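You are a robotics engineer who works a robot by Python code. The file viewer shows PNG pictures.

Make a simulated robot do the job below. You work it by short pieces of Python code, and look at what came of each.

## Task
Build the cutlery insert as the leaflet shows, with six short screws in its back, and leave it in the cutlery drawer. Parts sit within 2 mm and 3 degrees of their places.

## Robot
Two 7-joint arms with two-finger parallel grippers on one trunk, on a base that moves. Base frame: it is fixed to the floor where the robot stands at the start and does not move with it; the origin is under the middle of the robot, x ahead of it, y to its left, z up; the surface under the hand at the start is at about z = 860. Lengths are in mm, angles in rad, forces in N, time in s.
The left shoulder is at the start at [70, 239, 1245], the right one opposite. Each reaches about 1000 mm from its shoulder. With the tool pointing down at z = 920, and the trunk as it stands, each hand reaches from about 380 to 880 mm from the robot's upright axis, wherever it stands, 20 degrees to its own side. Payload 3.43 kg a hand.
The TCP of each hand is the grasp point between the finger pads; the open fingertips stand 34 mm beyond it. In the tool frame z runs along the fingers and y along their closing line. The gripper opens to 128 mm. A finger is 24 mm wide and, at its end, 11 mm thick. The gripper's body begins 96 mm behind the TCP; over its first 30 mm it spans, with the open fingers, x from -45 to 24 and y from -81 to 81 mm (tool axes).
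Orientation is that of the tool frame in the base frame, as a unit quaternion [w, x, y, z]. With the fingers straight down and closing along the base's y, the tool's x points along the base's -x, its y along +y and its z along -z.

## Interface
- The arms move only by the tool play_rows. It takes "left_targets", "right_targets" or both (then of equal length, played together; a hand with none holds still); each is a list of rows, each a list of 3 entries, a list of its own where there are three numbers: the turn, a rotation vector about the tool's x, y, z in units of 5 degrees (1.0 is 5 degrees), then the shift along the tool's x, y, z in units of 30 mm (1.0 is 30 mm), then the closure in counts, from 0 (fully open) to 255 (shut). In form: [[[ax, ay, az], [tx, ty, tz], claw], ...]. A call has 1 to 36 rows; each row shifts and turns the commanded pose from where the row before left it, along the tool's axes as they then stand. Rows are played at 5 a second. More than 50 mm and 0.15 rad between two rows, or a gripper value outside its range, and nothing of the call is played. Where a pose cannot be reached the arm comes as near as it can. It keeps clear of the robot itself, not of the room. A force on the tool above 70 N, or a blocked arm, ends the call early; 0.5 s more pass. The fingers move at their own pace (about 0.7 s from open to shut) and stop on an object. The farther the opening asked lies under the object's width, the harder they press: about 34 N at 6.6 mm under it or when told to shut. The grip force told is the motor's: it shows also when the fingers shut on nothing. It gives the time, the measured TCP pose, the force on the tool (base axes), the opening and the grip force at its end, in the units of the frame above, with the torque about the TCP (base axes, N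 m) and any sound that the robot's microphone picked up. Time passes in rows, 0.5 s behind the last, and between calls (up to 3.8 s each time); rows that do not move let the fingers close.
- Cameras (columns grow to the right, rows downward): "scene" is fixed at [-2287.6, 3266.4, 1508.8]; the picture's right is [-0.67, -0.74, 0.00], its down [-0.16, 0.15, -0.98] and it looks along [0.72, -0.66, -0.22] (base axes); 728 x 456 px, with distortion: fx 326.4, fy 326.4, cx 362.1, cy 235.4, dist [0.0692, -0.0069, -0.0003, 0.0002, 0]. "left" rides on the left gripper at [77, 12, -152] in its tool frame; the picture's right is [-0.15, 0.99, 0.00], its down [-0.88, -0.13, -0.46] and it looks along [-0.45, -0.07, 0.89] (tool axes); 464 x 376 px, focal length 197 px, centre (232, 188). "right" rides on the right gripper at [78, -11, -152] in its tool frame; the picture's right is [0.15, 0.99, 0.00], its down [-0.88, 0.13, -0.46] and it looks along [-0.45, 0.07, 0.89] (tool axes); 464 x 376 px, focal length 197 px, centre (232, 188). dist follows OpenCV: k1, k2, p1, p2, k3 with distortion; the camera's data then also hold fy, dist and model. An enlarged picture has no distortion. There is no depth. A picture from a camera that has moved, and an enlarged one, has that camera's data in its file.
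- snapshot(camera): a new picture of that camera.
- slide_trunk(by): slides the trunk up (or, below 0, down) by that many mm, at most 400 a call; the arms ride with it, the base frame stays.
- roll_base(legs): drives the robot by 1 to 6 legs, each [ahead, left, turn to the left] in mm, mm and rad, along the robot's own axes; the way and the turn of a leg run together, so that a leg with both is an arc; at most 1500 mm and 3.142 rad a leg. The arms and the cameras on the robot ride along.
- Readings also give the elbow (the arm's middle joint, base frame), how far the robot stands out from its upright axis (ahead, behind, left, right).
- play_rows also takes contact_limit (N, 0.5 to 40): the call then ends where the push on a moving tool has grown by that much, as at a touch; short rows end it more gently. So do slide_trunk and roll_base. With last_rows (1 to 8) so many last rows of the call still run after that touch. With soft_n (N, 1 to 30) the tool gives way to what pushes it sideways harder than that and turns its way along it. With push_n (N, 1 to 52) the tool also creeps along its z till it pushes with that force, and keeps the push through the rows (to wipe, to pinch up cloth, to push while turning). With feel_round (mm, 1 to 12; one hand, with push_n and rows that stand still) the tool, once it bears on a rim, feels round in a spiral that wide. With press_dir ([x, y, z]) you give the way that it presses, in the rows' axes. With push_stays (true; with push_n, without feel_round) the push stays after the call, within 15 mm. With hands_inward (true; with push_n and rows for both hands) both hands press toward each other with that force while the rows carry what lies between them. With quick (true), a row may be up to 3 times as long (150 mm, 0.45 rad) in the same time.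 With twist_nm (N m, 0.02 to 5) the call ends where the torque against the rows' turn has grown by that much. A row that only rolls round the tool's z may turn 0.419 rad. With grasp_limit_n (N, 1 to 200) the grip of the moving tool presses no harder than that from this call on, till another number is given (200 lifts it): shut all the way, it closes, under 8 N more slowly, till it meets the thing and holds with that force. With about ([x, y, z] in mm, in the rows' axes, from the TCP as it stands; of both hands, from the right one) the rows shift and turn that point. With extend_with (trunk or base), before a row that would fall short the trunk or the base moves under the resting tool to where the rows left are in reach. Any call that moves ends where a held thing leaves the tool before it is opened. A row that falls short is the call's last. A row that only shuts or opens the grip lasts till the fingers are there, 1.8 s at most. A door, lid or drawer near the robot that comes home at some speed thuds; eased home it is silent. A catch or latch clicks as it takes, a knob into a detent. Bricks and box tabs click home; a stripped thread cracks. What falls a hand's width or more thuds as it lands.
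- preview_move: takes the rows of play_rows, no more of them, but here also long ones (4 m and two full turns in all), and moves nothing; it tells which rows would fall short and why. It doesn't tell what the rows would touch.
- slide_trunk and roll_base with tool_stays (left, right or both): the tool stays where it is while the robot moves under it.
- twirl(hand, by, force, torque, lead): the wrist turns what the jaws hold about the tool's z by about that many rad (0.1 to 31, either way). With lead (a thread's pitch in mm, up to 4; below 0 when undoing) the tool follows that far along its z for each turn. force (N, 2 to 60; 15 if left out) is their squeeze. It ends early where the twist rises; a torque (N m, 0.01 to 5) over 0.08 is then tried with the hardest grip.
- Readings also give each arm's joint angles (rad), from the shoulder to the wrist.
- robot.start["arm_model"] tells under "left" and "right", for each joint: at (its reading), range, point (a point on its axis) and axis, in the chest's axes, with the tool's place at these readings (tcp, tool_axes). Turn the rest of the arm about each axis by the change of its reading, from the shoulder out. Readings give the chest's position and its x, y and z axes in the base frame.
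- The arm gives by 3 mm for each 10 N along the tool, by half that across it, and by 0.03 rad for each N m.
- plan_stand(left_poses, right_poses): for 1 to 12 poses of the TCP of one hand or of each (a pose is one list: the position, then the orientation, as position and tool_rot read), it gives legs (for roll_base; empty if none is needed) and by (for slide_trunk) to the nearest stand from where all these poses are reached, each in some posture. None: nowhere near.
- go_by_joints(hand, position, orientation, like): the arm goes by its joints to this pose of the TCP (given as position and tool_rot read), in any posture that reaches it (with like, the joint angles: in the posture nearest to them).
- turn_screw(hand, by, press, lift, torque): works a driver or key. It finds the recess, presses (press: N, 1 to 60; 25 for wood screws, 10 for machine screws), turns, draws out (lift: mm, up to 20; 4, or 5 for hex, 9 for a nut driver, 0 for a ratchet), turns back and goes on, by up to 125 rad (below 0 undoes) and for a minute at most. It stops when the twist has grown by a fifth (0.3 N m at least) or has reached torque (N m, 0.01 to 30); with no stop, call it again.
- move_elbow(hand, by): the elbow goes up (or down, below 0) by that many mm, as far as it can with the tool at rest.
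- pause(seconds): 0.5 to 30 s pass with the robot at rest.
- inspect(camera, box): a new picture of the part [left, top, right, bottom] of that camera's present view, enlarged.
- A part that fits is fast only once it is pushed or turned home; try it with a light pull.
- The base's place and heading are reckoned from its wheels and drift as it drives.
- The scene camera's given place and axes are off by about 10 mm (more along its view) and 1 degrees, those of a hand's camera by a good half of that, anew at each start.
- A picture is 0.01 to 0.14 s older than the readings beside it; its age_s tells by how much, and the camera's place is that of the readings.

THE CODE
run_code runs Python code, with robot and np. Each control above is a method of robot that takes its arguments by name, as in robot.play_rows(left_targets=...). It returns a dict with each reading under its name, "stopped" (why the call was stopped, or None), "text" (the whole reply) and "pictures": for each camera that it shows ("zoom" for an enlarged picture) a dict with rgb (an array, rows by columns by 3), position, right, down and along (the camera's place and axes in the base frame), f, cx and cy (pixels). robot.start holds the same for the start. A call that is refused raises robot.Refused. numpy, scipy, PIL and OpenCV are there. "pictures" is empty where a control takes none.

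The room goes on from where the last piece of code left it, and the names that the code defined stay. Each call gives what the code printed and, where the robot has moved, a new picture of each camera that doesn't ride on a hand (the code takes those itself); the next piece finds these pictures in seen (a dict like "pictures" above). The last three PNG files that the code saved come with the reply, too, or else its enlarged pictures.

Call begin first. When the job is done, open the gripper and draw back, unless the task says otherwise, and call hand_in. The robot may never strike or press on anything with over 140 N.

Request:
begin()

```text
The code runs in /workdir/runs/start0.
t: 0.0
left_position: [480.5, 283.9, 1154.8]
left_tool_rot: [-0.001, 0.001, 1.0, -0.001]
left_force: [-0.2, 0.6, -0.7]
left_wrist_torque: [0.0, 0.03, 0.02]
left_width: 127.9
left_gripper_force: 0.1
left_joint angles: [1.525, 0.918, -1.049, 2.131, -1.323, 1.991, -1.883]
left_elbow: [354.2, 560.6, 1245.9]
right_position: [504.0, -134.3, 1138.5]
right_tool_rot: [-0.001, 0.0, 1.0, 0.0]
right_force: [-0.1, 0.3, 0.7]
right_wrist_torque: [0.01, -0.06, 0.01]
right_width: 128.0
right_gripper_force: 0.0
right_joint angles: [1.803, 0.621, -1.484, 2.046, -1.302, 1.679, -1.695]
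right_elbow: [428.1, -462.9, 1333.0]
trunk travel left (down, up): [-725.0, 215.0]
robot x, y, heading: [0.2, -3.6, 0.0]
stands out: [550.0, 299.0, 644.0, 532.0]
chest position: [5.0, 0.8, 1244.3]
chest axes: [[1.0, 0.0, -0.0039], [0.0, 1.0, -0.0005], [0.0039, 0.0005, 1.0]]
at 0 s; pictures: scene
```

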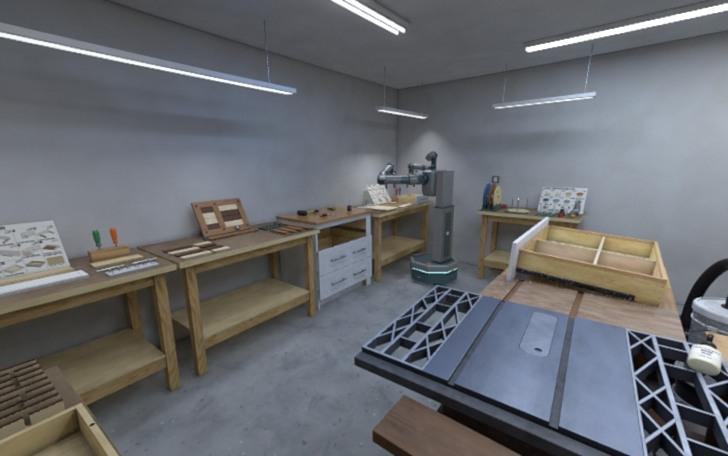

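```python
from PIL import Image
print(robot.start.keys())
print(robot.start['arm_model'])
def save(p,name,scale=1):
    im=Image.fromarray(p['rgb'])
    if scale!=1: im=im.resize((int(im.width*scale),int(im.height*scale)),Image.LANCZOS)
    im.save(name)
l=robot.snapshot(camera='left'); print(l['text']); save(l['pictures']['left'],'l.png',2)
r=robot.snapshot(camera='right'); save(r['pictures']['right'],'r.png',2)
z=robot.inspect(camera='scene',box=[280,140,480,290]); save(z['pictures']['zoom'],'z.png')
print({k:v for k,v in z['pictures']['zoom'].items() if k!='rgb'}, z['pictures']['zoom']['rgb'].shape)
print({k:v for k,v in l['pictures']['left'].items() if k!='rgb'})
print(l.keys())
```

```text
dict_keys(['stopped', 'text', 't', 'left_position', 'left_tool_rot', 'left_force', 'left_wrist_torque', 'left_width', 'left_gripper_force', 'left_joint angles', 'left_elbow', 'right_position', 'right_tool_rot', 'right_force', 'right_wrist_torque', 'right_width', 'right_gripper_force', 'right_joint angles', 'right_elbow', 'trunk travel left (down, up)', 'robot x, y, heading', 'stands out', 'chest position', 'chest axes', 'pictures', 'arm_model'])
{'left': {'at': [1.52612, 0.91769, -1.04912, 2.13192, -1.32279, 1.99107, -1.88269], 'range': [[-1.15192, 2.96706], [-0.40143, 2.56563], [-2.56563, 2.56563], [0.03491, 2.51327], [-2.86234, 2.86234], [-2.00713, 2.00713], [-3.00197, 3.00197]], 'point': [[65.1, 162.6, 0.7], [65.1, 238.8, 0.8], [143.1, 340.8, -2.4], [348.3, 561.8, 5.7], [407.2, 481.0, 57.3], [470.5, 282.1, 151.3], [470.8, 282.1, 96.3]], 'axis': [[0.0, -1.0, -0.0005], [0.0408, -0.0005, 0.9992], [-0.6071, -0.7943, 0.0243], [0.3601, -0.3023, -0.8826], [-0.2767, 0.8689, -0.4105], [0.9521, 0.3058, 0.0055], [-0.006, 0.0009, 1.0]], 'slides': [False, False, False, False, False, False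, False], 'tcp': [471.9, 281.9, -84.7], 'tool_axes': [[-1.0, 0.001, -0.006], [0.001, 1.0, -0.0009], [0.006, -0.0009, -1.0]]}, 'right': {'at': [1.80327, 0.62186, -1.4837, 2.04465, -1.30236, 1.67953, -1.69541], 'range': [[-1.15192, 2.96706], [-0.40143, 2.56563], [-2.56563, 2.56563], [0.03491, 2.51327], [-2.86234, 2.86234], [-2.00713, 2.00713], [-3.00197, 3.00197]], 'point': [[65.1, -164.0, 0.5], [65.1, -240.1, 0.5], [166.6, -315.0, 24.9], [421.4, -463.3, 89.1], [465.7, -361.9, 109.8], [493.9, -136.2, 134.9], [494.3, -136.1, 79.9]], 'axis': [[0.0, -1.0, -0.0005], [0.2342, 0.0005, -0.9722], [0.7902, -0.5826, 0.1901], [-0.2826, -0.0712, 0.9566], [0.1232, 0.9863, 0.1098], [-0.9922, 0.1247, -0.0066], [0.0068, 0.0006, -1.0]], 'slides': [False, False, False, False, False, False, False], 'tcp': [495.5, -136.0, -101.1], 'tool_axes': [[-1.0, 0.0004, -0.0068], [0.0004, 1.0, 0.0006], [0.0068, 0.0006, -1.0]]}}
taken
{'position': array([-2287.6,  3266.4,  1508.8]), 'right': array([-0.6748, -0.738 ,  0.    ]), 'down': array([-0.1619,  0.1481, -0.9756]), 'along': array([ 0.72  , -0.6584, -0.2194]), 'f': 991.1, 'cx': 310.6, 'cy': 287.7, 'age_s': 0.034} (453, 728, 3)
{'position': array([ 402.6,  295. , 1308.1]), 'right': array([ 0.1471,  0.9891, -0.003 ]), 'down': array([ 0.8809, -0.1296,  0.4551]), 'along': array([ 0.4497, -0.0695, -0.8904]), 'f': 196.7, 'cx': 232.0, 'cy': 188.0, 'age_s': 0.027}
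dict_keys(['stopped', 'text', 'taken', 'pictures'])
at 0 s; pictures: l.png, r.png, z.png
```

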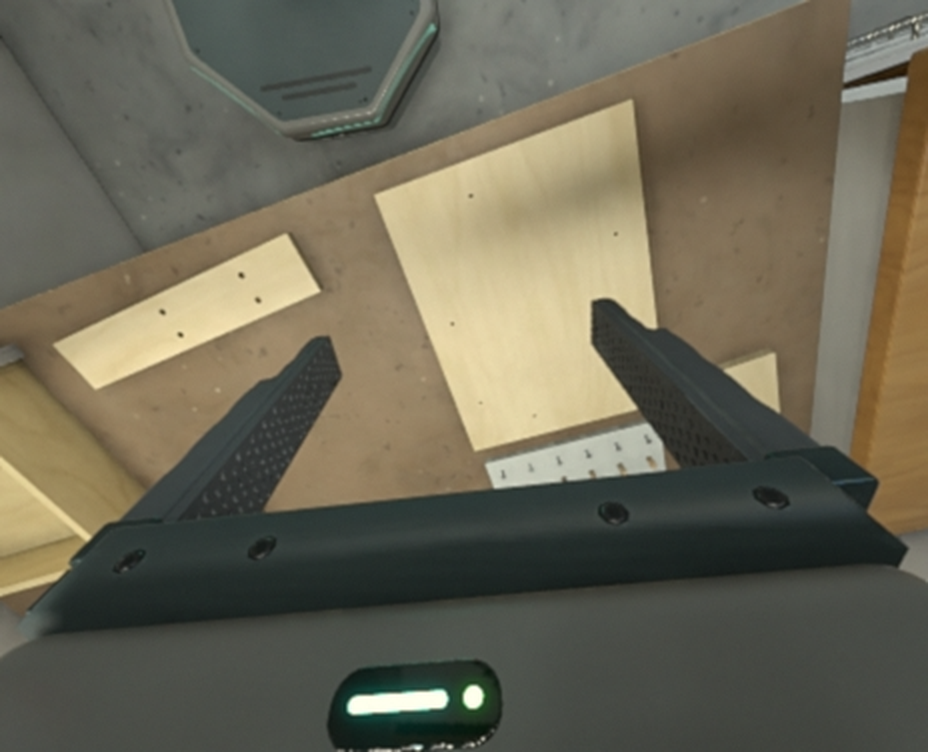

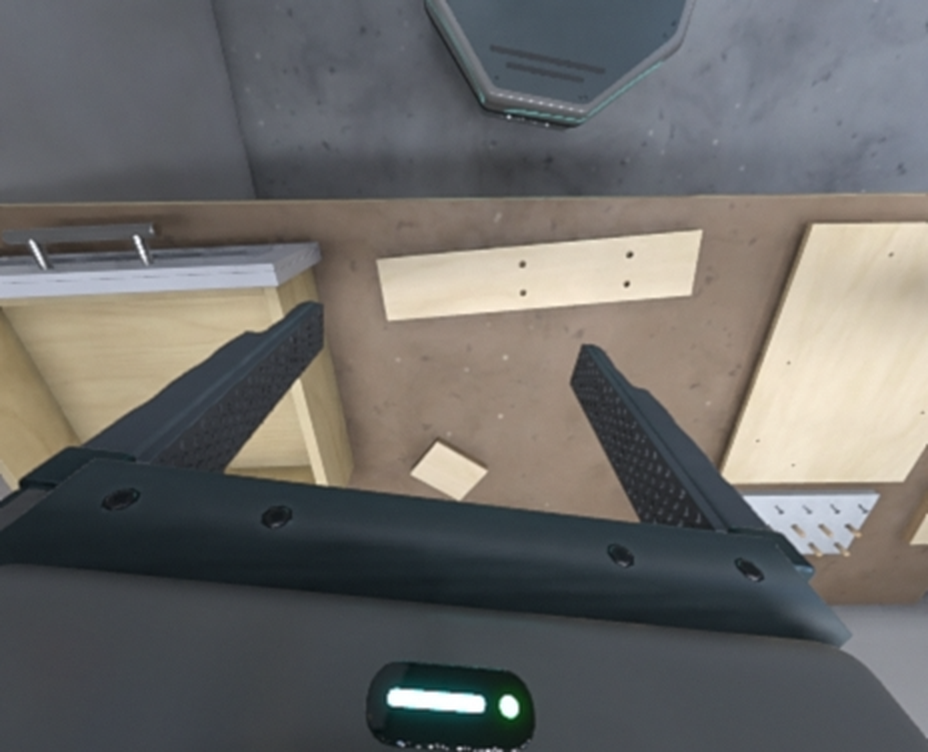

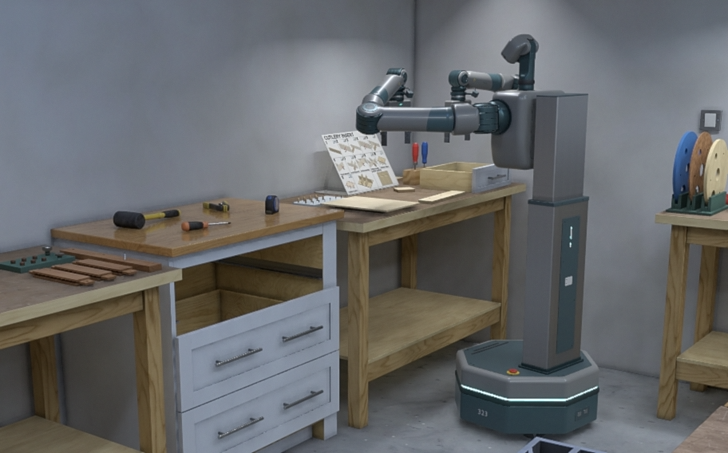

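```python
from scipy.spatial.transform import Rotation as Rot
import cv2, json
S=dict(robot.start)
def upd(r):
    for k,v in r.items():
        if k not in('pictures','text'): S[k]=v
    return r
def q2R(q): return Rot.from_quat([q[1],q[2],q[3],q[0]]).as_matrix()
def R2q(R):
    x,y,z,w=Rot.from_matrix(R).as_quat(); return [float(w),float(x),float(y),float(z)]
def pose(h): return np.array(S[h+'_position'],float), q2R(S[h+'_tool_rot'])
RD=np.array([[-1,0,0],[0,1,0],[0,0,-1.]])
def Rz(d): return Rot.from_euler('z',d,degrees=True).as_matrix()
def Ry(d): return Rot.from_euler('y',d,degrees=True).as_matrix()
def Rx(d): return Rot.from_euler('x',d,degrees=True).as_matrix()
z=robot.inspect(camera='scene',box=[350,170,440,226]); save(z['pictures']['zoom'],'z.png',1.5)
```

```text
at 0 s; pictures: z.png
```

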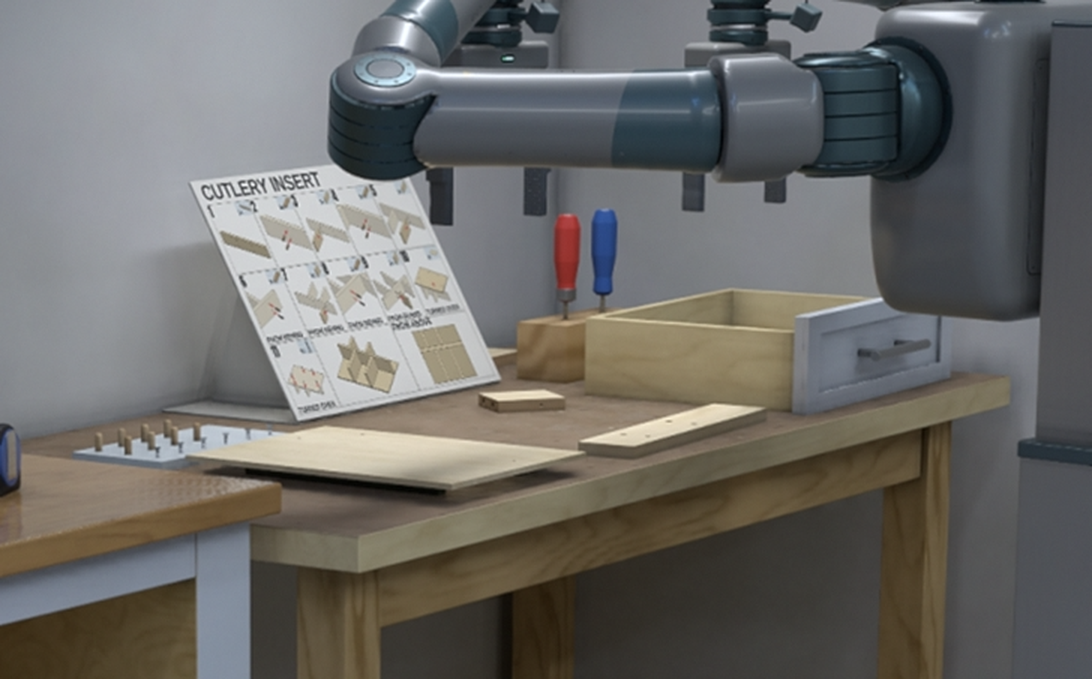

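```python
G={'left':0,'right':0}
def mkrows(p0,R0,p1,R1,claw,step=30.,astep=0.12,n=None):
    rv=Rot.from_matrix(R0.T@R1).as_rotvec()
    d=np.array(p1,float)-p0
    if n is None:
        n=max(1,int(np.ceil(max(np.linalg.norm(d)/step,np.linalg.norm(rv)/astep)-1e-9)))
    rows=[];R=R0.copy()
    for i in range(n):
        sh=R.T@(d/n)
        rows.append([[float(x) for x in np.degrees(rv/n)/5],[float(x) for x in sh/30],claw])
        R=R@Rot.from_rotvec(rv/n).as_matrix()
    return rows
def brief(r,hs=('left','right')):
    s='t=%.1f stopped=%s'%(r.get('t',-1),r.get('stopped'))
    for h in hs:
        if h+'_position' in r:
            s+='\n %s p=%s q=%s F=%s T=%s w=%s g=%s'%(h,r[h+'_position'],r[h+'_tool_rot'],r[h+'_force'],r[h+'_wrist_torque'],r[h+'_width'],r[h+'_gripper_force'])
    known={'stopped','text','t','pictures','trunk travel left (down, up)','robot x, y, heading','stands out','chest position','chest axes'}
    for k in r:
        if k in known: continue
        if any(k==h+'_'+x for h in('left','right') for x in('position','tool_rot','force','wrist_torque','width','gripper_force','joint angles','elbow')): continue
        s+='\n  %s: %s'%(k,r[k])
    print(s)
def play(h,rows,**kw):
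    r=None
    for i in range(0,len(rows),36):
        r=upd(robot.play_rows(**{h+'_targets':rows[i:i+36]},**kw))
        if r['stopped']: break
    return r
def move(h,p=None,R=None,claw=None,step=30.,astep=0.12,quiet=False,hold=0,**kw):
    p0,R0=pose(h)
    if p is None:p=p0
    if R is None:R=R0
    if claw is not None: G[h]=claw
    rows=mkrows(p0,R0,p,R,G[h],step,astep)+[[[0,0,0],[0,0,0],G[h]]]*hold
    r=play(h,rows,**kw)
    if not quiet or r['stopped']: brief(r,(h,))
    return r
def preview(h,p,R):
    p0,R0=pose(h)
    rows=mkrows(p0,R0,p,R,G[h],45,0.14)
    if len(rows)>36: rows=mkrows(p0,R0,p,R,G[h],n=36)
    r=robot.preview_move(**{h+'_targets':rows}); print(r['text']); return r
def snap(cam,name=None,scale=2,rot=True):
    p=robot.snapshot(camera=cam)['pictures'][cam]
    if name:
        im=Image.fromarray(p['rgb']); im=im.resize((im.width*scale,im.height*scale),Image.LANCZOS)
        if rot: im=im.rotate(180)
        im.save(name)
    return p
preview('right',[560,-60,1200],Ry(-45)@RD)
r=move('right',[560,-60,1200],Ry(-45)@RD)
print(r['text'])
P=snap('right','r.png')
```

```text
every row is in reach
t=2.6 stopped=None
 right p=[557.2, -60.9, 1203.4] q=[0.382, 0.002, 0.924, -0.002] F=[-0.4, 0.2, 0.0] T=[0.06, 0.02, -0.02] w=128.0 g=0.1
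  right joints allow a turn about the tool's z of: [4.363, -1.745]
t: 2.6
left_position: [480.5, 284.4, 1154.6]
left_tool_rot: [-0.002, 0.001, 1.0, -0.002]
left_force: [0.1, -0.4, -0.6]
left_wrist_torque: [0.0, 0.01, 0.04]
left_width: 127.9
left_gripper_force: 0.1
left_joint angles: [1.525, 0.918, -1.049, 2.131, -1.321, 1.991, -1.883]
left_elbow: [354.2, 560.6, 1245.9]
right_position: [557.2, -60.9, 1203.4]
right_tool_rot: [0.382, 0.002, 0.924, -0.002]
right_force: [-0.4, 0.2, 0.0]
right_wrist_torque: [0.06, 0.02, -0.02]
right_width: 128.0
right_gripper_force: 0.1
right_joint angles: [1.941, 0.442, -1.555, 2.292, -1.965, 1.696, -1.318]
right_elbow: [444.2, -391.7, 1390.9]
right joints allow a turn about the tool's z of: [4.363, -1.745]
trunk travel left (down, up): [-725.0, 215.0]
robot x, y, heading: [0.2, -3.6, 0.0]
stands out: [590.0, 299.0, 644.0, 457.0]
chest position: [4.9, 1.2, 1244.0]
chest axes: [[1.0, 0.0, -0.0038], [0.0, 1.0, -0.0009], [0.0038, 0.0009, 1.0]]
at 3 s; pictures: scene, r.png
```

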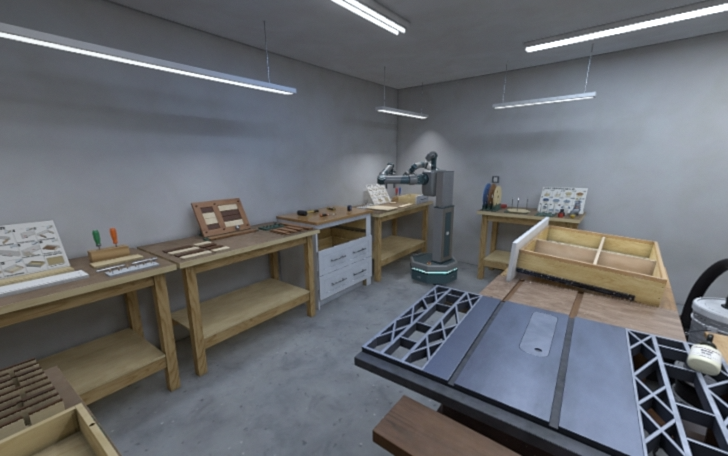

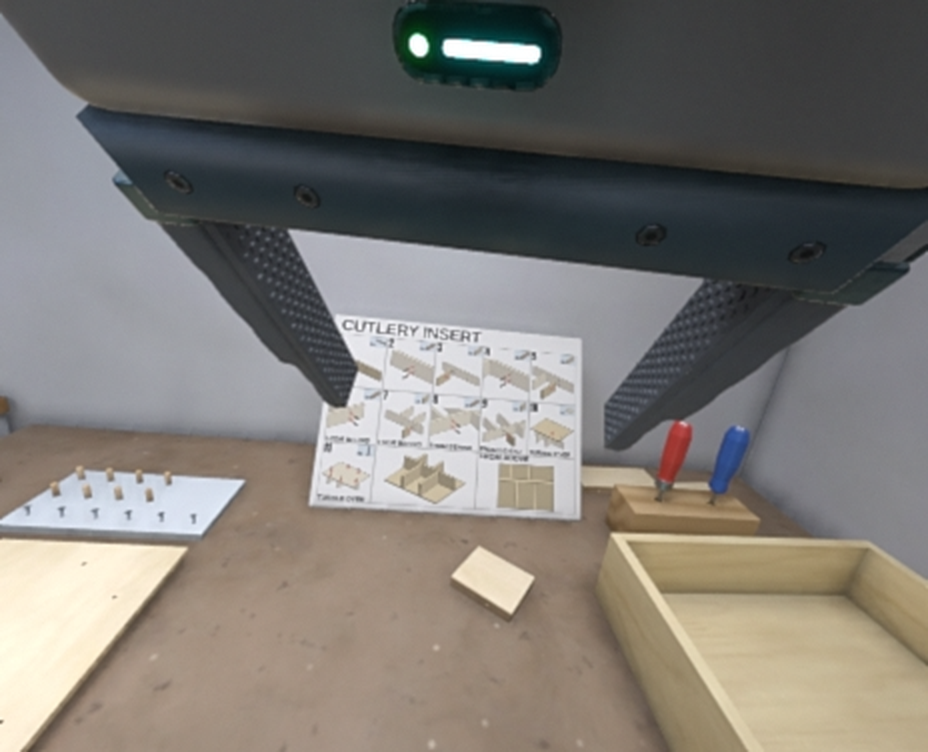

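```python
r=move('right',[640,-45,1160],Ry(-52)@RD)
P=snap('right','r.png')
def zoom(cam,box,name=None,scale=1,rot=True):
    # box is given in the rotated 2x picture
    if rot:
        b=[464-box[2]/2,376-box[3]/2,464-box[0]/2,376-box[1]/2]
    else: b=box
    p=robot.inspect(camera=cam,box=[float(x) for x in b])['pictures']['zoom']
    if name:
        im=Image.fromarray(p['rgb']); 
        if scale!=1: im=im.resize((int(im.width*scale),int(im.height*scale)),Image.LANCZOS)
        if rot: im=im.rotate(180)
        im.save(name)
    return p
Z=zoom('right',[270,330,650,630],'z.png',2); print(Z['rgb'].shape,Z['f'])
```

```text
t=4.0 stopped=None
 right p=[641.4, -44.2, 1161.1] q=[0.438, -0.003, 0.899, 0.001] F=[-0.1, -0.2, -0.3] T=[-0.02, -0.02, -0.03] w=128.0 g=0.0
  right joints allow a turn about the tool's z of: [4.887, -2.269]
(376, 464, 3) 480.5
at 4 s; pictures: scene, r.png, z.png
```

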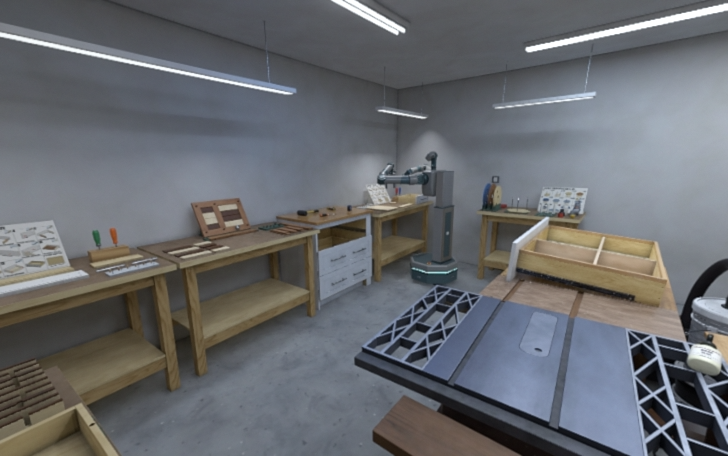

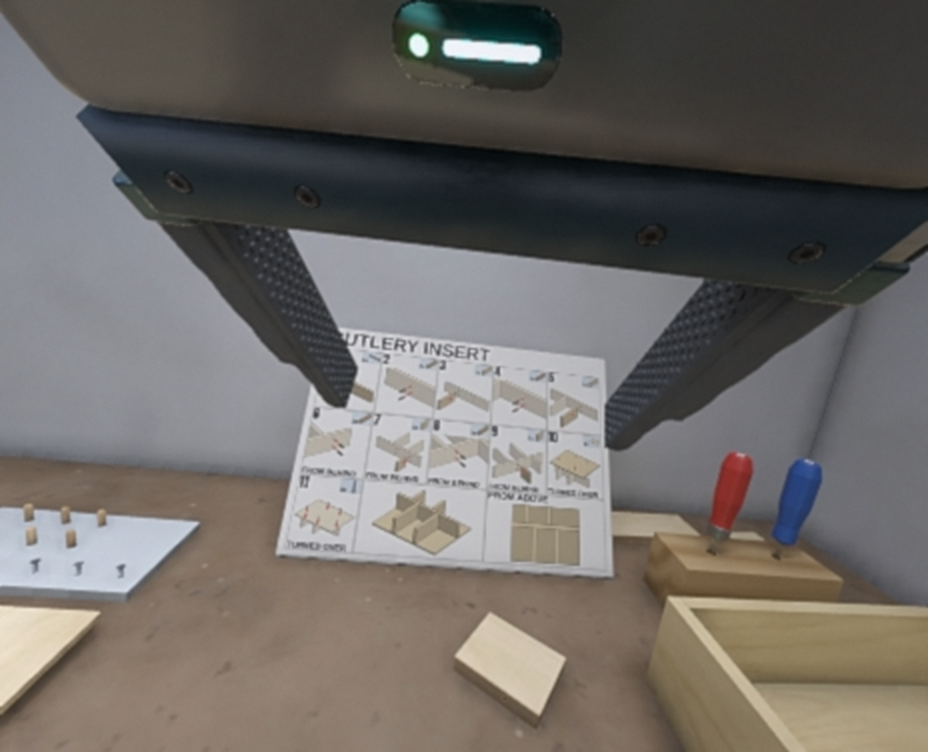

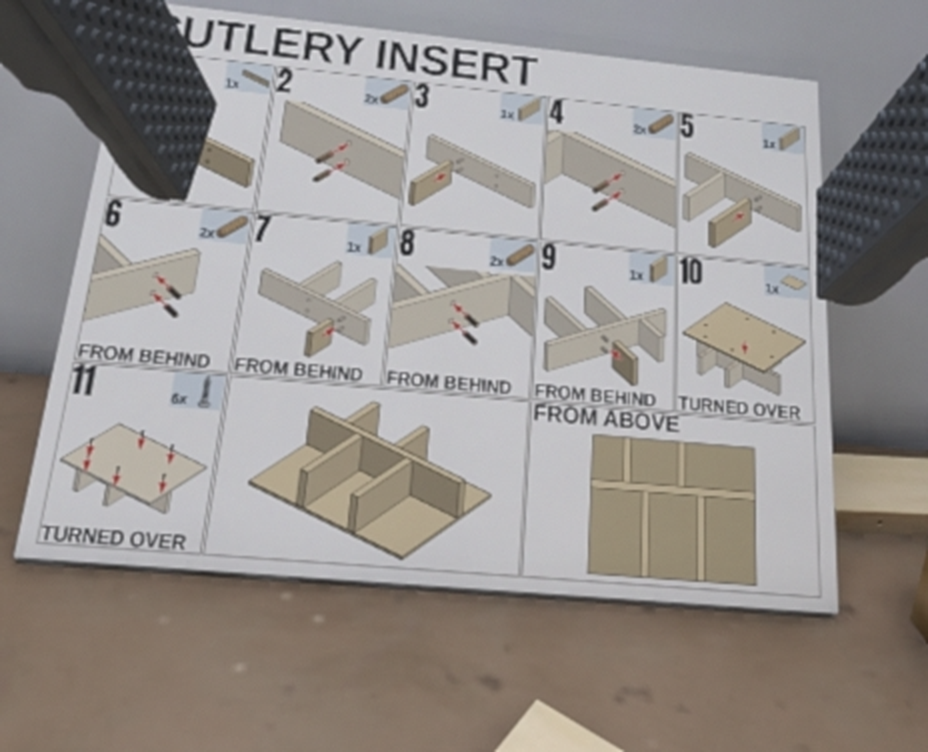

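```python
r=move('right',[700,-25,1130],Ry(-58)@RD)
P=snap('right','r.png')
Z=zoom('right',[280,330,470,484],'z1.png',2)
Z=zoom('right',[450,340,640,494],'z2.png',2)
```

```text
t=5.1 stopped=None
 right p=[701.8, -26.5, 1126.2] q=[0.486, 0.001, 0.874, -0.002] F=[-0.1, 0.5, 0.9] T=[-0.04, -0.02, -0.01] w=128.0 g=0.0
  right joints allow a turn about the tool's z of: [4.887, -2.269]
at 5 s; pictures: scene, r.png, z1.png, z2.png
```

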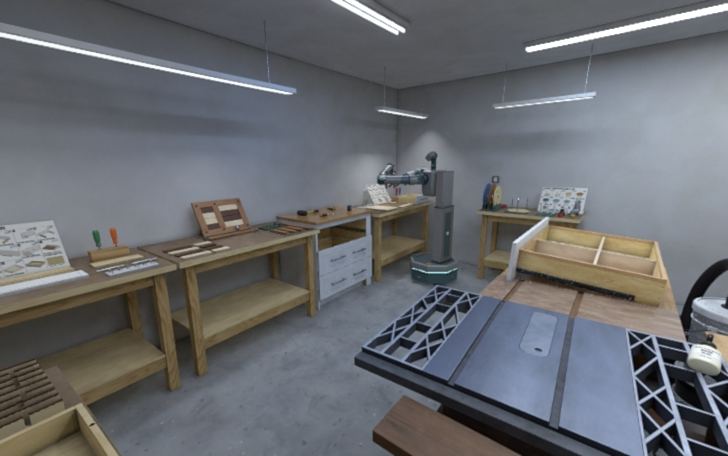

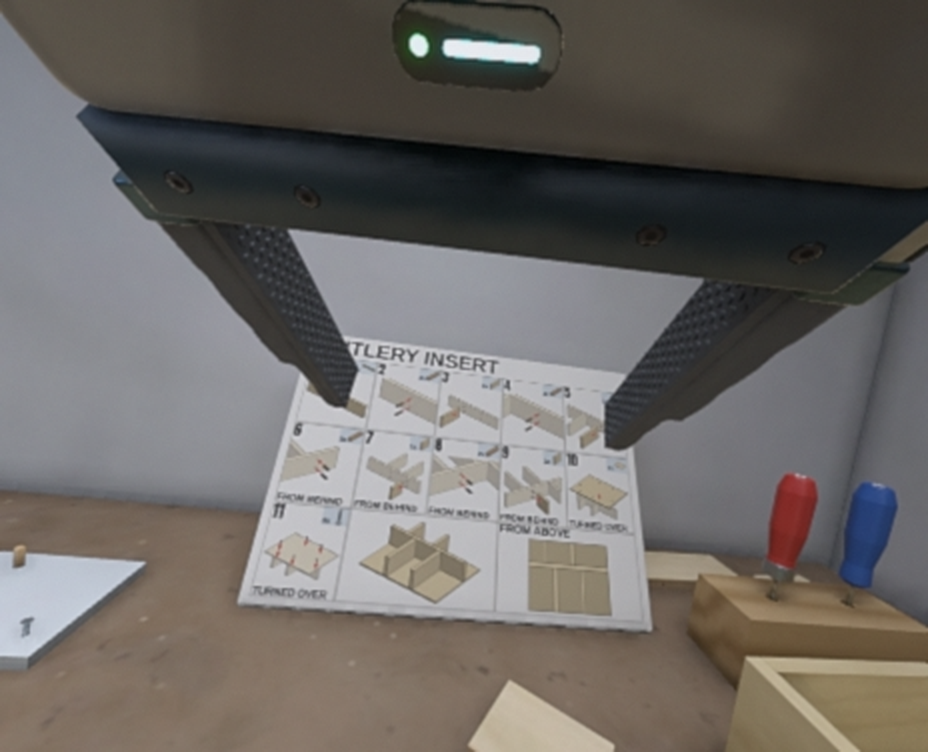

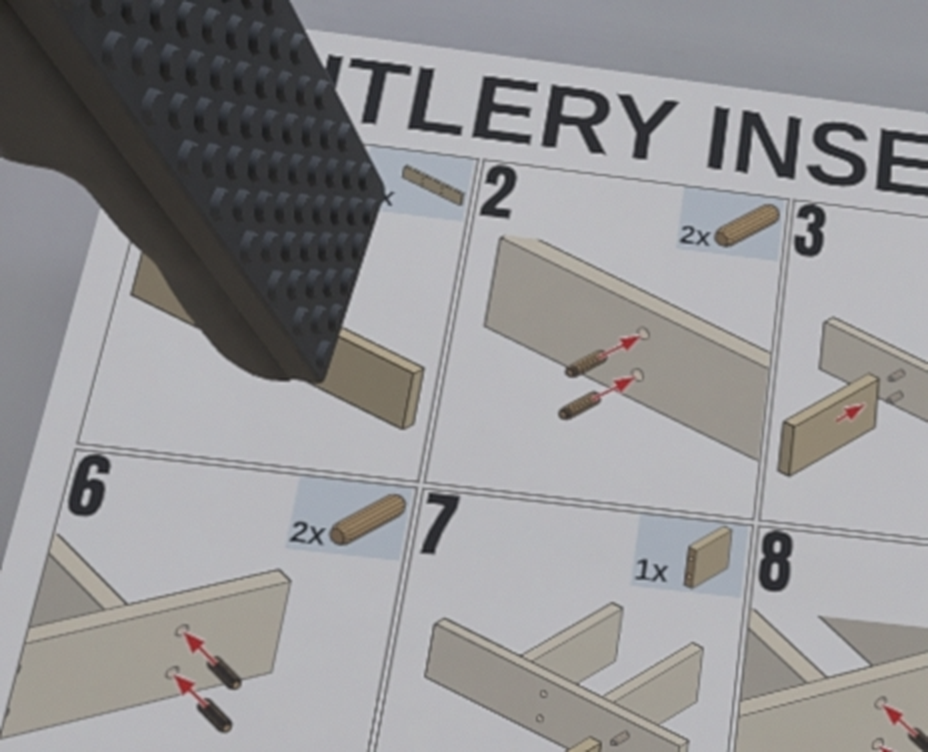

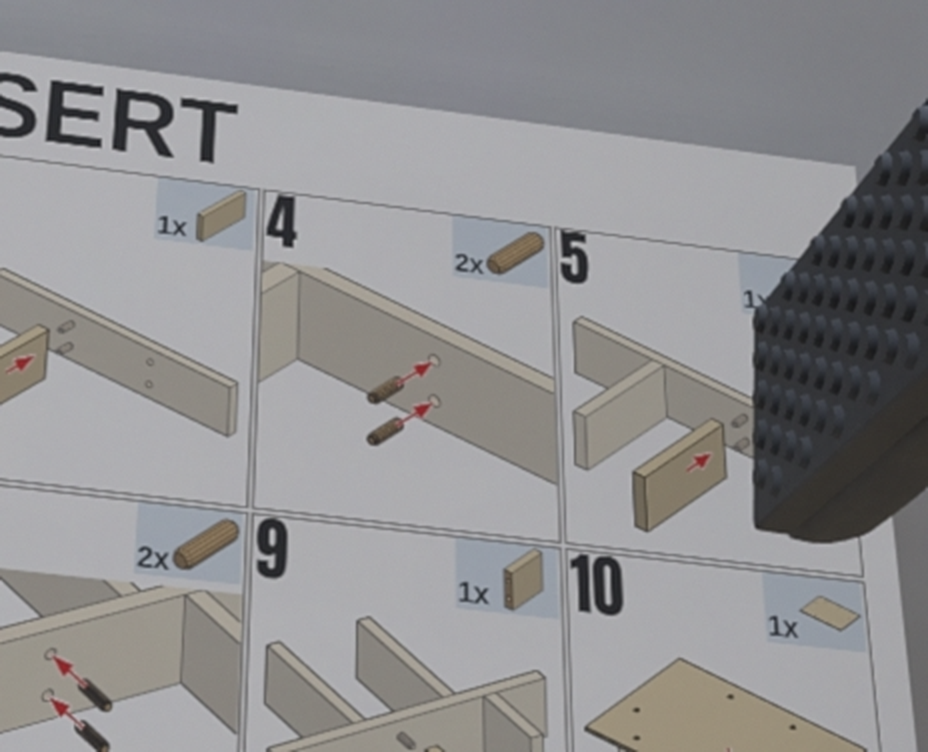

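```python
r=move('right',[700,-25,1170],Ry(-68)@RD)
P=snap('right','r.png')
def tiles(cam,boxes,name,cols=2,scale=1.5):
    ims=[]
    for b in boxes:
        p=zoom(cam,b); im=Image.fromarray(p['rgb']).rotate(180); ims.append(im.resize((int(im.width*scale),int(im.height*scale)),Image.LANCZOS))
    w=max(i.width for i in ims);h=max(i.height for i in ims)
    M=Image.new('RGB',(w*cols,h*((len(ims)+cols-1)//cols)))
    for k,i in enumerate(ims): M.paste(i,((k%cols)*w,(k//cols)*h))
    M.save(name)
tiles('right',[[260,440,480,618],[440,450,660,628],[220,560,460,752],[430,560,670,752]],'z1.png')
```

```text
t=6.0 stopped=None
 right p=[700.1, -25.7, 1168.6] q=[0.557, 0.001, 0.83, 0.001] F=[0.0, -0.6, 0.9] T=[0.01, 0.01, 0.01] w=128.0 g=0.0
  right joints allow a turn about the tool's z of: [4.712, -2.443]
at 6 s; pictures: scene, r.png, z1.png
```

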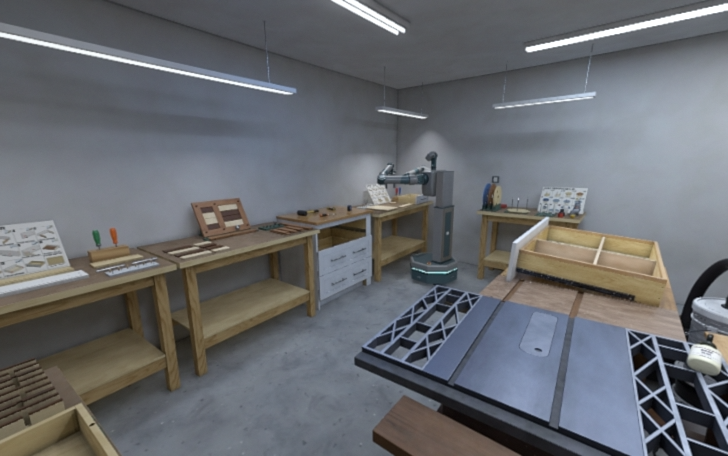

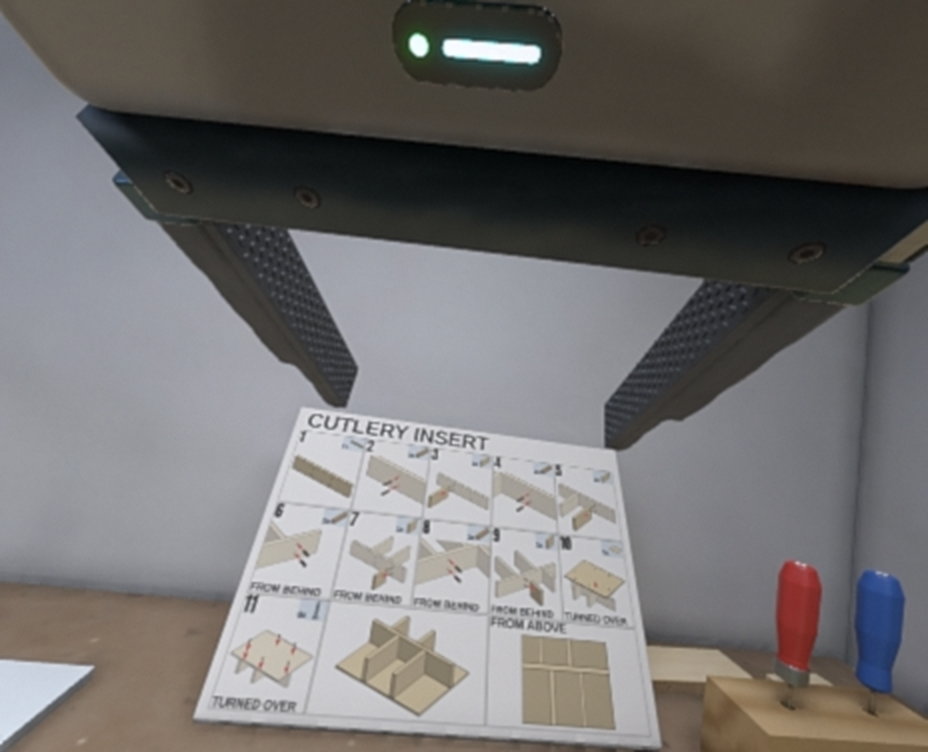

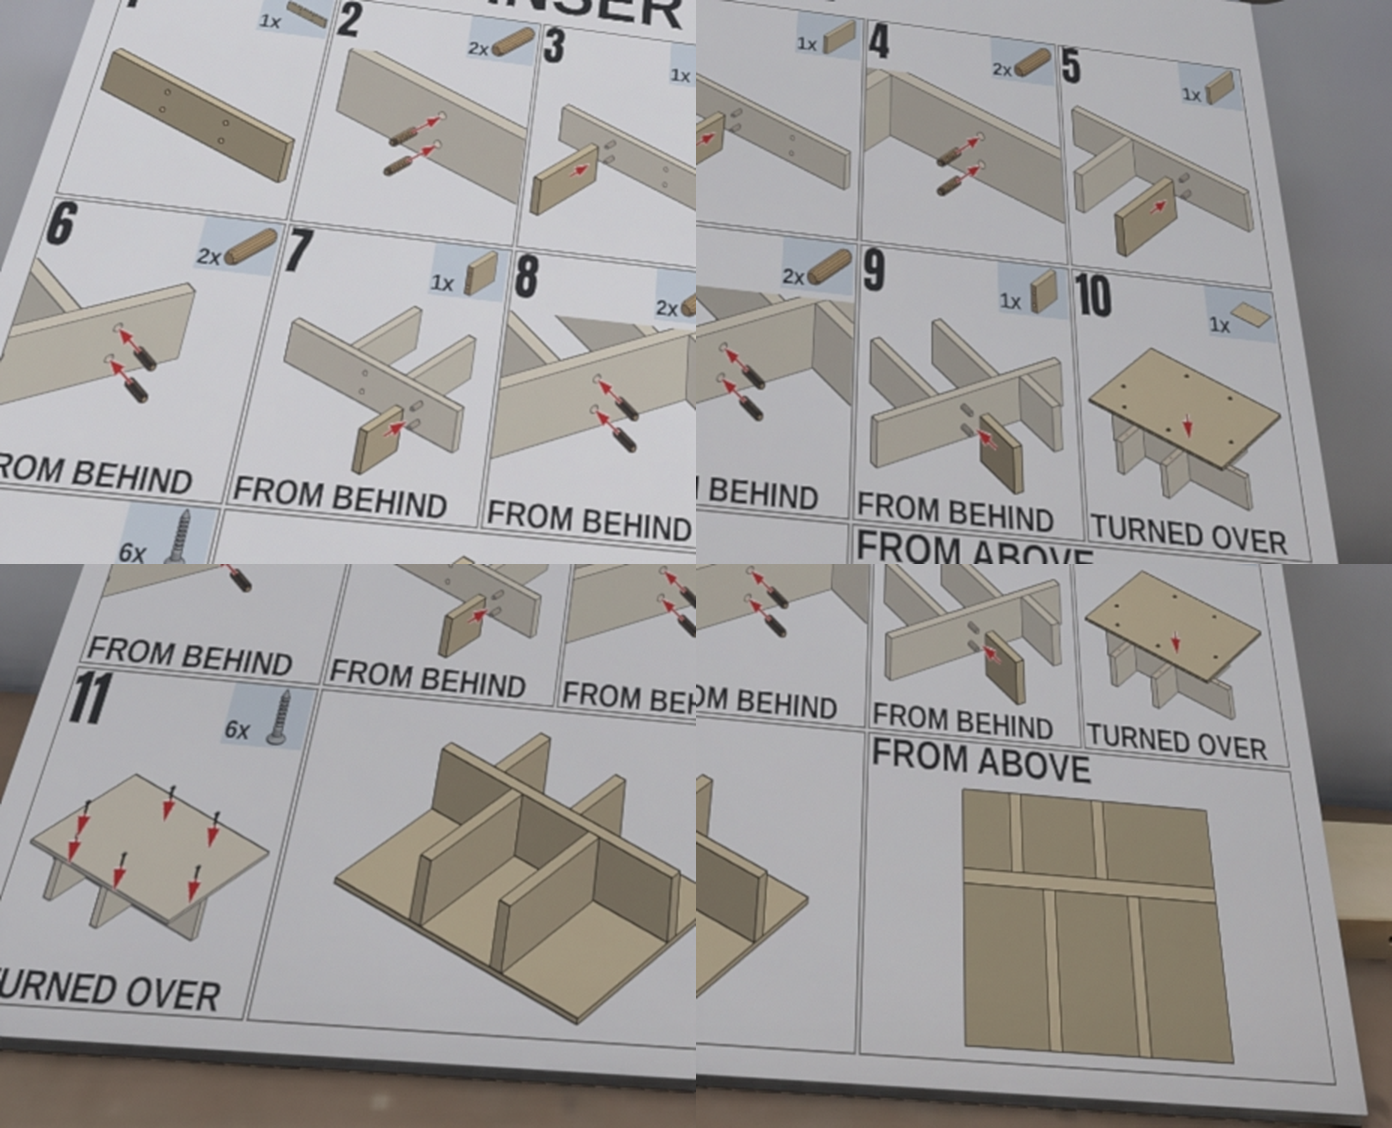

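```python
from PIL import ImageDraw
def proj(p,X):
    X=np.asarray(X,float); d=X-p['position']
    zc=d@p['along']
    return np.stack([p['cx']+p['f']*(d@p['right'])/zc,p['cy']+p['f']*(d@p['down'])/zc],-1),zc
def ray(p,u,v):
    d=p['along']+(u-p['cx'])/p['f']*p['right']+(v-p['cy'])/p['f']*p['down']; return d/np.linalg.norm(d)
def onz(p,u,v,z):
    d=ray(p,u,v); return p['position']+d*(z-p['position'][2])/d[2]
def ortho(p,z,xr,yr,res,name=None,grid=50):
    # up = +x, left = +y
    xs=np.arange(xr[1],xr[0],-res); ys=np.arange(yr[1],yr[0],-res)
    X,Y=np.meshgrid(xs,ys,indexing='ij')
    uv,zc=proj(p,np.stack([X,Y,np.full_like(X,z)],-1))
    uv[zc<1]=-10
    im=cv2.remap(p['rgb'],(uv[...,0]-0.5).astype('f4'),(uv[...,1]-0.5).astype('f4'),cv2.INTER_CUBIC)
    I=Image.fromarray(im)
    if grid:
        D=ImageDraw.Draw(I)
        for x in np.arange(np.ceil(xr[0]/grid)*grid,xr[1],grid):
            D.text((1,(xr[1]-x)/res-5),'%d'%x,fill=(255,255,0))
            for y in np.arange(np.ceil(yr[0]/grid)*grid,yr[1],grid):
                u=(yr[1]-y)/res;v=(xr[1]-x)/res
                D.line([u-3,v,u+3,v],fill=(0,255,255));D.line([u,v-3,u,v+3],fill=(0,255,255))
        for y in np.arange(np.ceil(yr[0]/grid)*grid,yr[1],grid): D.text(((yr[1]-y)/res-10,1),'%d'%y,fill=(255,255,0))
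    if name: I.save(name)
    return I
def move2(pl,Rl,pr,Rr,step=30.,astep=0.12,quiet=False,**kw):
    a=mkrows(*pose('left'),pl,Rl,G['left'],step,astep); b=mkrows(*pose('right'),pr,Rr,G['right'],step,astep)
    n=max(len(a),len(b))
    a=mkrows(*pose('left'),pl,Rl,G['left'],n=n); b=mkrows(*pose('right'),pr,Rr,G['right'],n=n)
    for i in range(0,n,36):
        r=upd(robot.play_rows(left_targets=a[i:i+36],right_targets=b[i:i+36],**kw))
        if r['stopped']:break
    if not quiet or r['stopped']: brief(r)
    return r
r=move2([700,380,1230],Ry(-15)@RD,[700,-330,1230],Ry(-15)@RD)
PL=snap('left','l.png');PR=snap('right','r.png')
```

```text
t=9.5 stopped=None
 left p=[698.7, 376.9, 1232.0] q=[0.129, -0.002, 0.992, 0.002] F=[-0.4, 0.3, -0.8] T=[-0.02, -0.04, -0.03] w=127.9 g=0.1
 right p=[700.6, -332.6, 1231.2] q=[0.134, -0.002, 0.991, 0.004] F=[0.2, 0.5, -0.1] T=[0.01, 0.04, 0.02] w=128.0 g=0.1
  left joints allow a turn about the tool's z of: [0.349, -5.411]
  right joints allow a turn about the tool's z of: [5.411, -0.524]
at 10 s; pictures: scene, l.png, r.png
```

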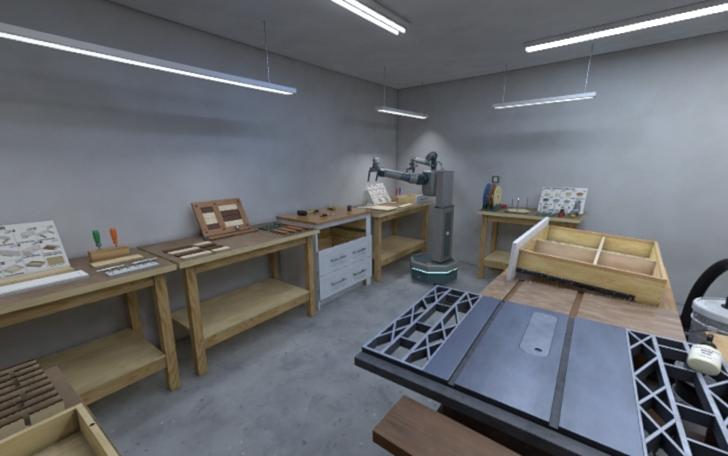

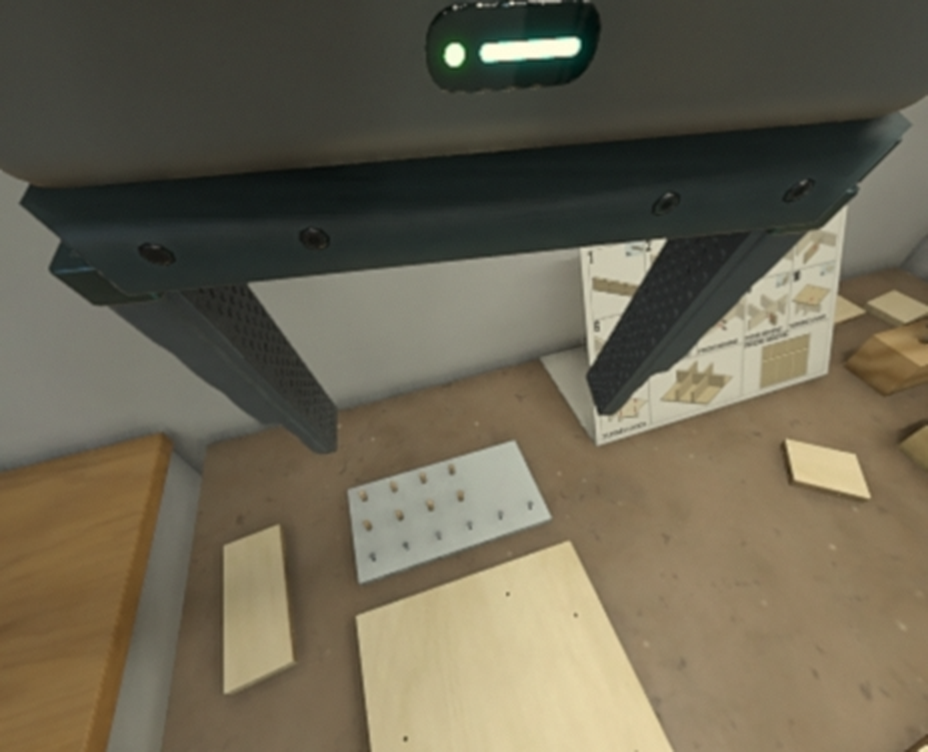

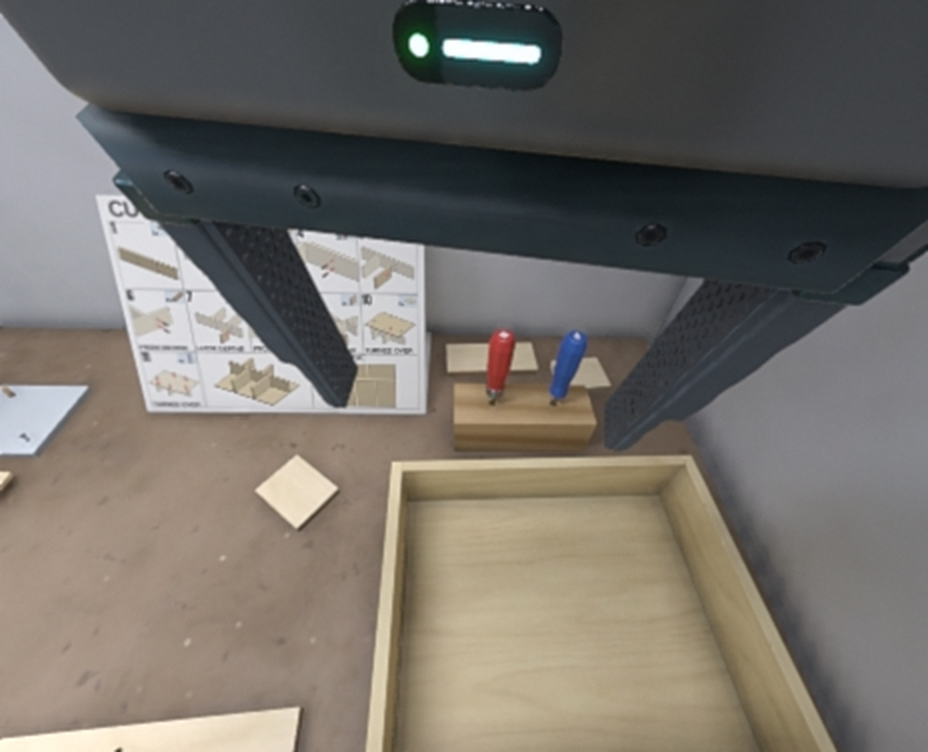

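```python
ortho(PL,865,[450,1150],[-100,750],1,'l.png')
ortho(PR,865,[450,1200],[-750,100],1,'r.png')
Z=zoom('right',[430,310,630,470],'z1.png',2)
```

```text
at 10 s; pictures: l.png, r.png, z1.png
```

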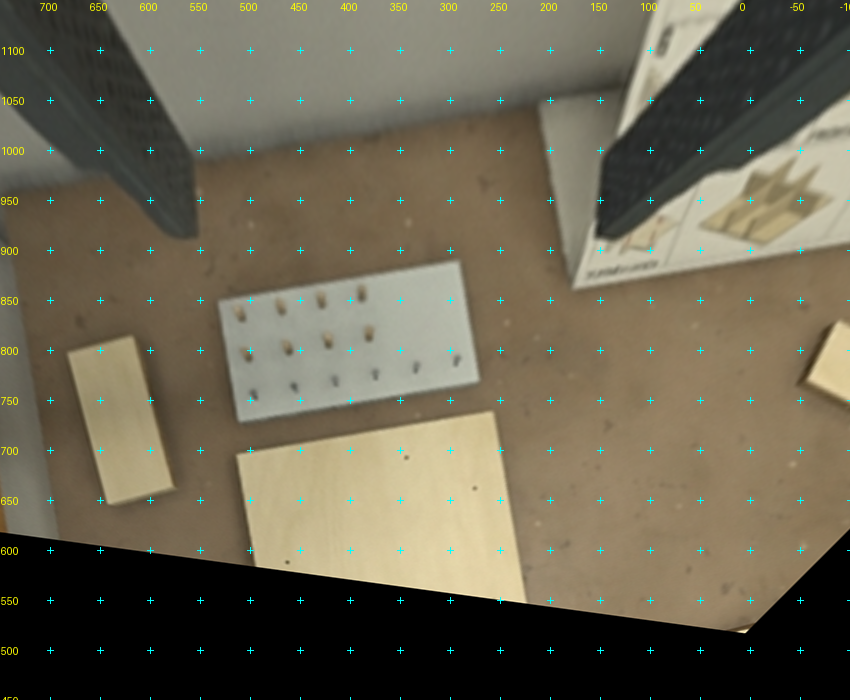

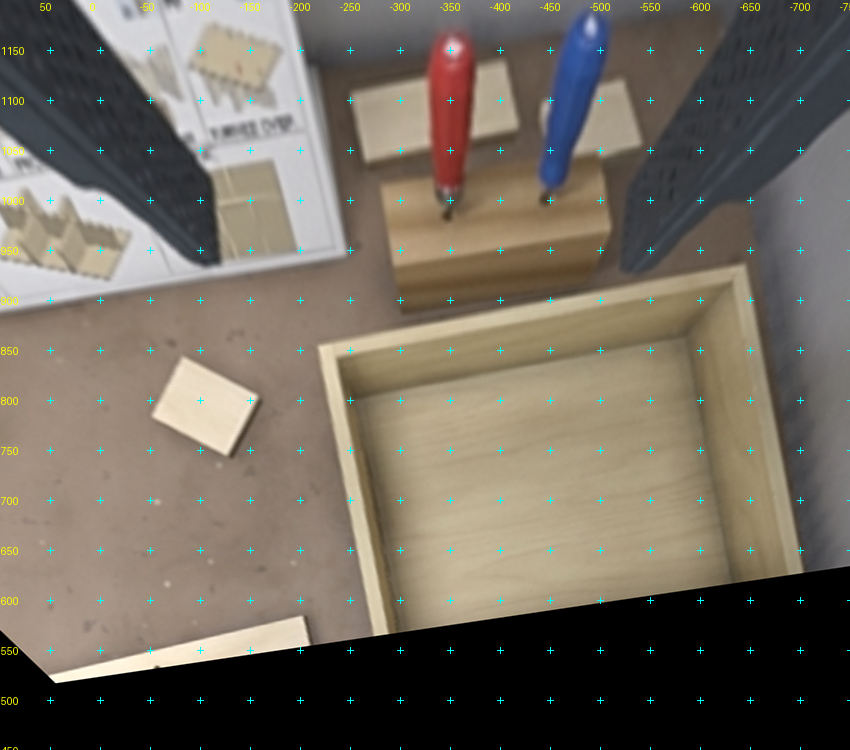

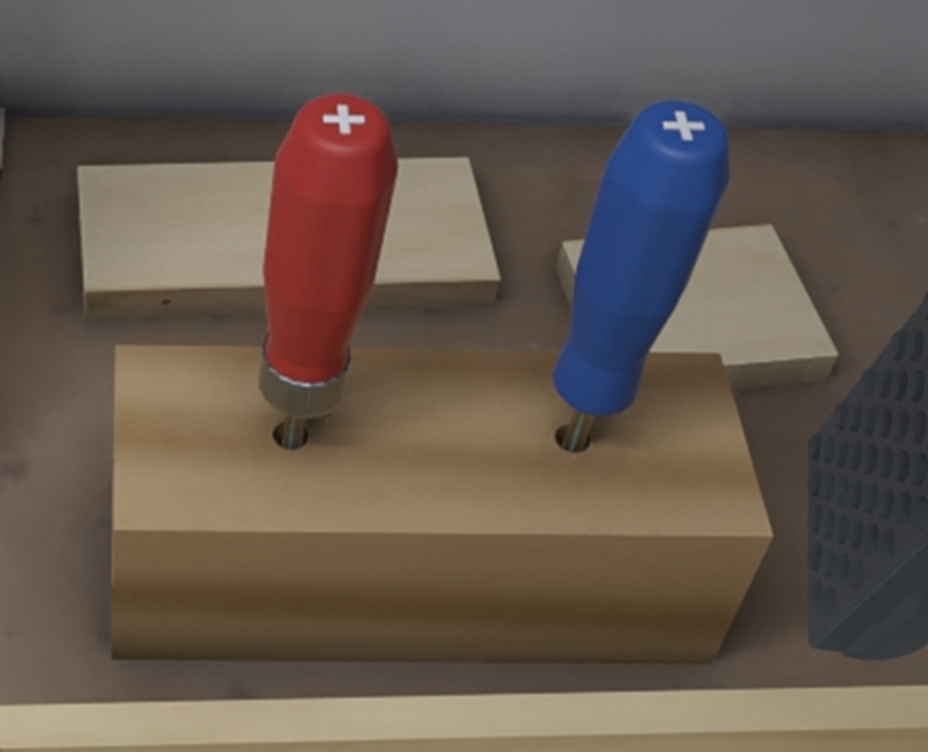

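```python
import time
r=move2([560,340,1120],Rz(9)@Ry(0)@RD,[540,-50,1080],Rz(9)@RD)
PL=snap('left');PR=snap('right')
ortho(PL,875,[300,900],[100,700],0.7,'l.png')
ortho(PR,875,[350,900],[-350,250],0.7,'r.png')
def zoomat(cam,X,half=39,name=None,scale=1,P=None):
    if P is None: P=robot.snapshot(camera=cam)['pictures'][cam]
    (u,v),_=proj(P,X)
    hv=half*376/464
    u=min(max(u,half),464-half);v=min(max(v,hv),376-hv)
    p=robot.inspect(camera=cam,box=[float(u-half),float(v-hv),float(u+half),float(v+hv)])['pictures']['zoom']
    if name:
        im=Image.fromarray(p['rgb']).rotate(180); im.resize((int(im.width*scale),int(im.height*scale)),Image.LANCZOS).save(name)
    return p
def mont(ps,name,cols=2,scale=1.,rot=True):
    ims=[]
    for p in ps:
        im=p if isinstance(p,Image.Image) else (Image.fromarray(p['rgb']).rotate(180) if rot else Image.fromarray(p['rgb']))
        ims.append(im.resize((int(im.width*scale),int(im.height*scale)),Image.LANCZOS))
    w=max(i.width for i in ims);h=max(i.height for i in ims)
    M=Image.new('RGB',(w*cols,h*((len(ims)+cols-1)//cols)))
    for k,i in enumerate(ims): M.paste(i,((k%cols)*w,(k//cols)*h))
    M.save(name)
mont([zoomat('right',[500,-60,875]),zoomat('right',[480,60,875]),zoomat('left',[770,420,870]),zoomat('left',[680,320,875])],'z1.png',scale=1.3)
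```

```text
t=12.6 stopped=None
 left p=[561.9, 342.6, 1117.7] q=[0.002, -0.077, 0.997, -0.001] F=[0.1, 0.0, 0.2] T=[0.01, -0.01, 0.02] w=127.9 g=0.0
 right p=[540.2, -46.6, 1079.0] q=[0.002, -0.077, 0.997, -0.003] F=[0.1, -0.4, 0.2] T=[0.02, -0.03, 0.01] w=128.0 g=0.1
  left joints allow a turn about the tool's z of: [0.873, -5.061]
  right joints allow a turn about the tool's z of: [5.236, -1.047]
at 13 s; pictures: scene, l.png, r.png, z1.png
```

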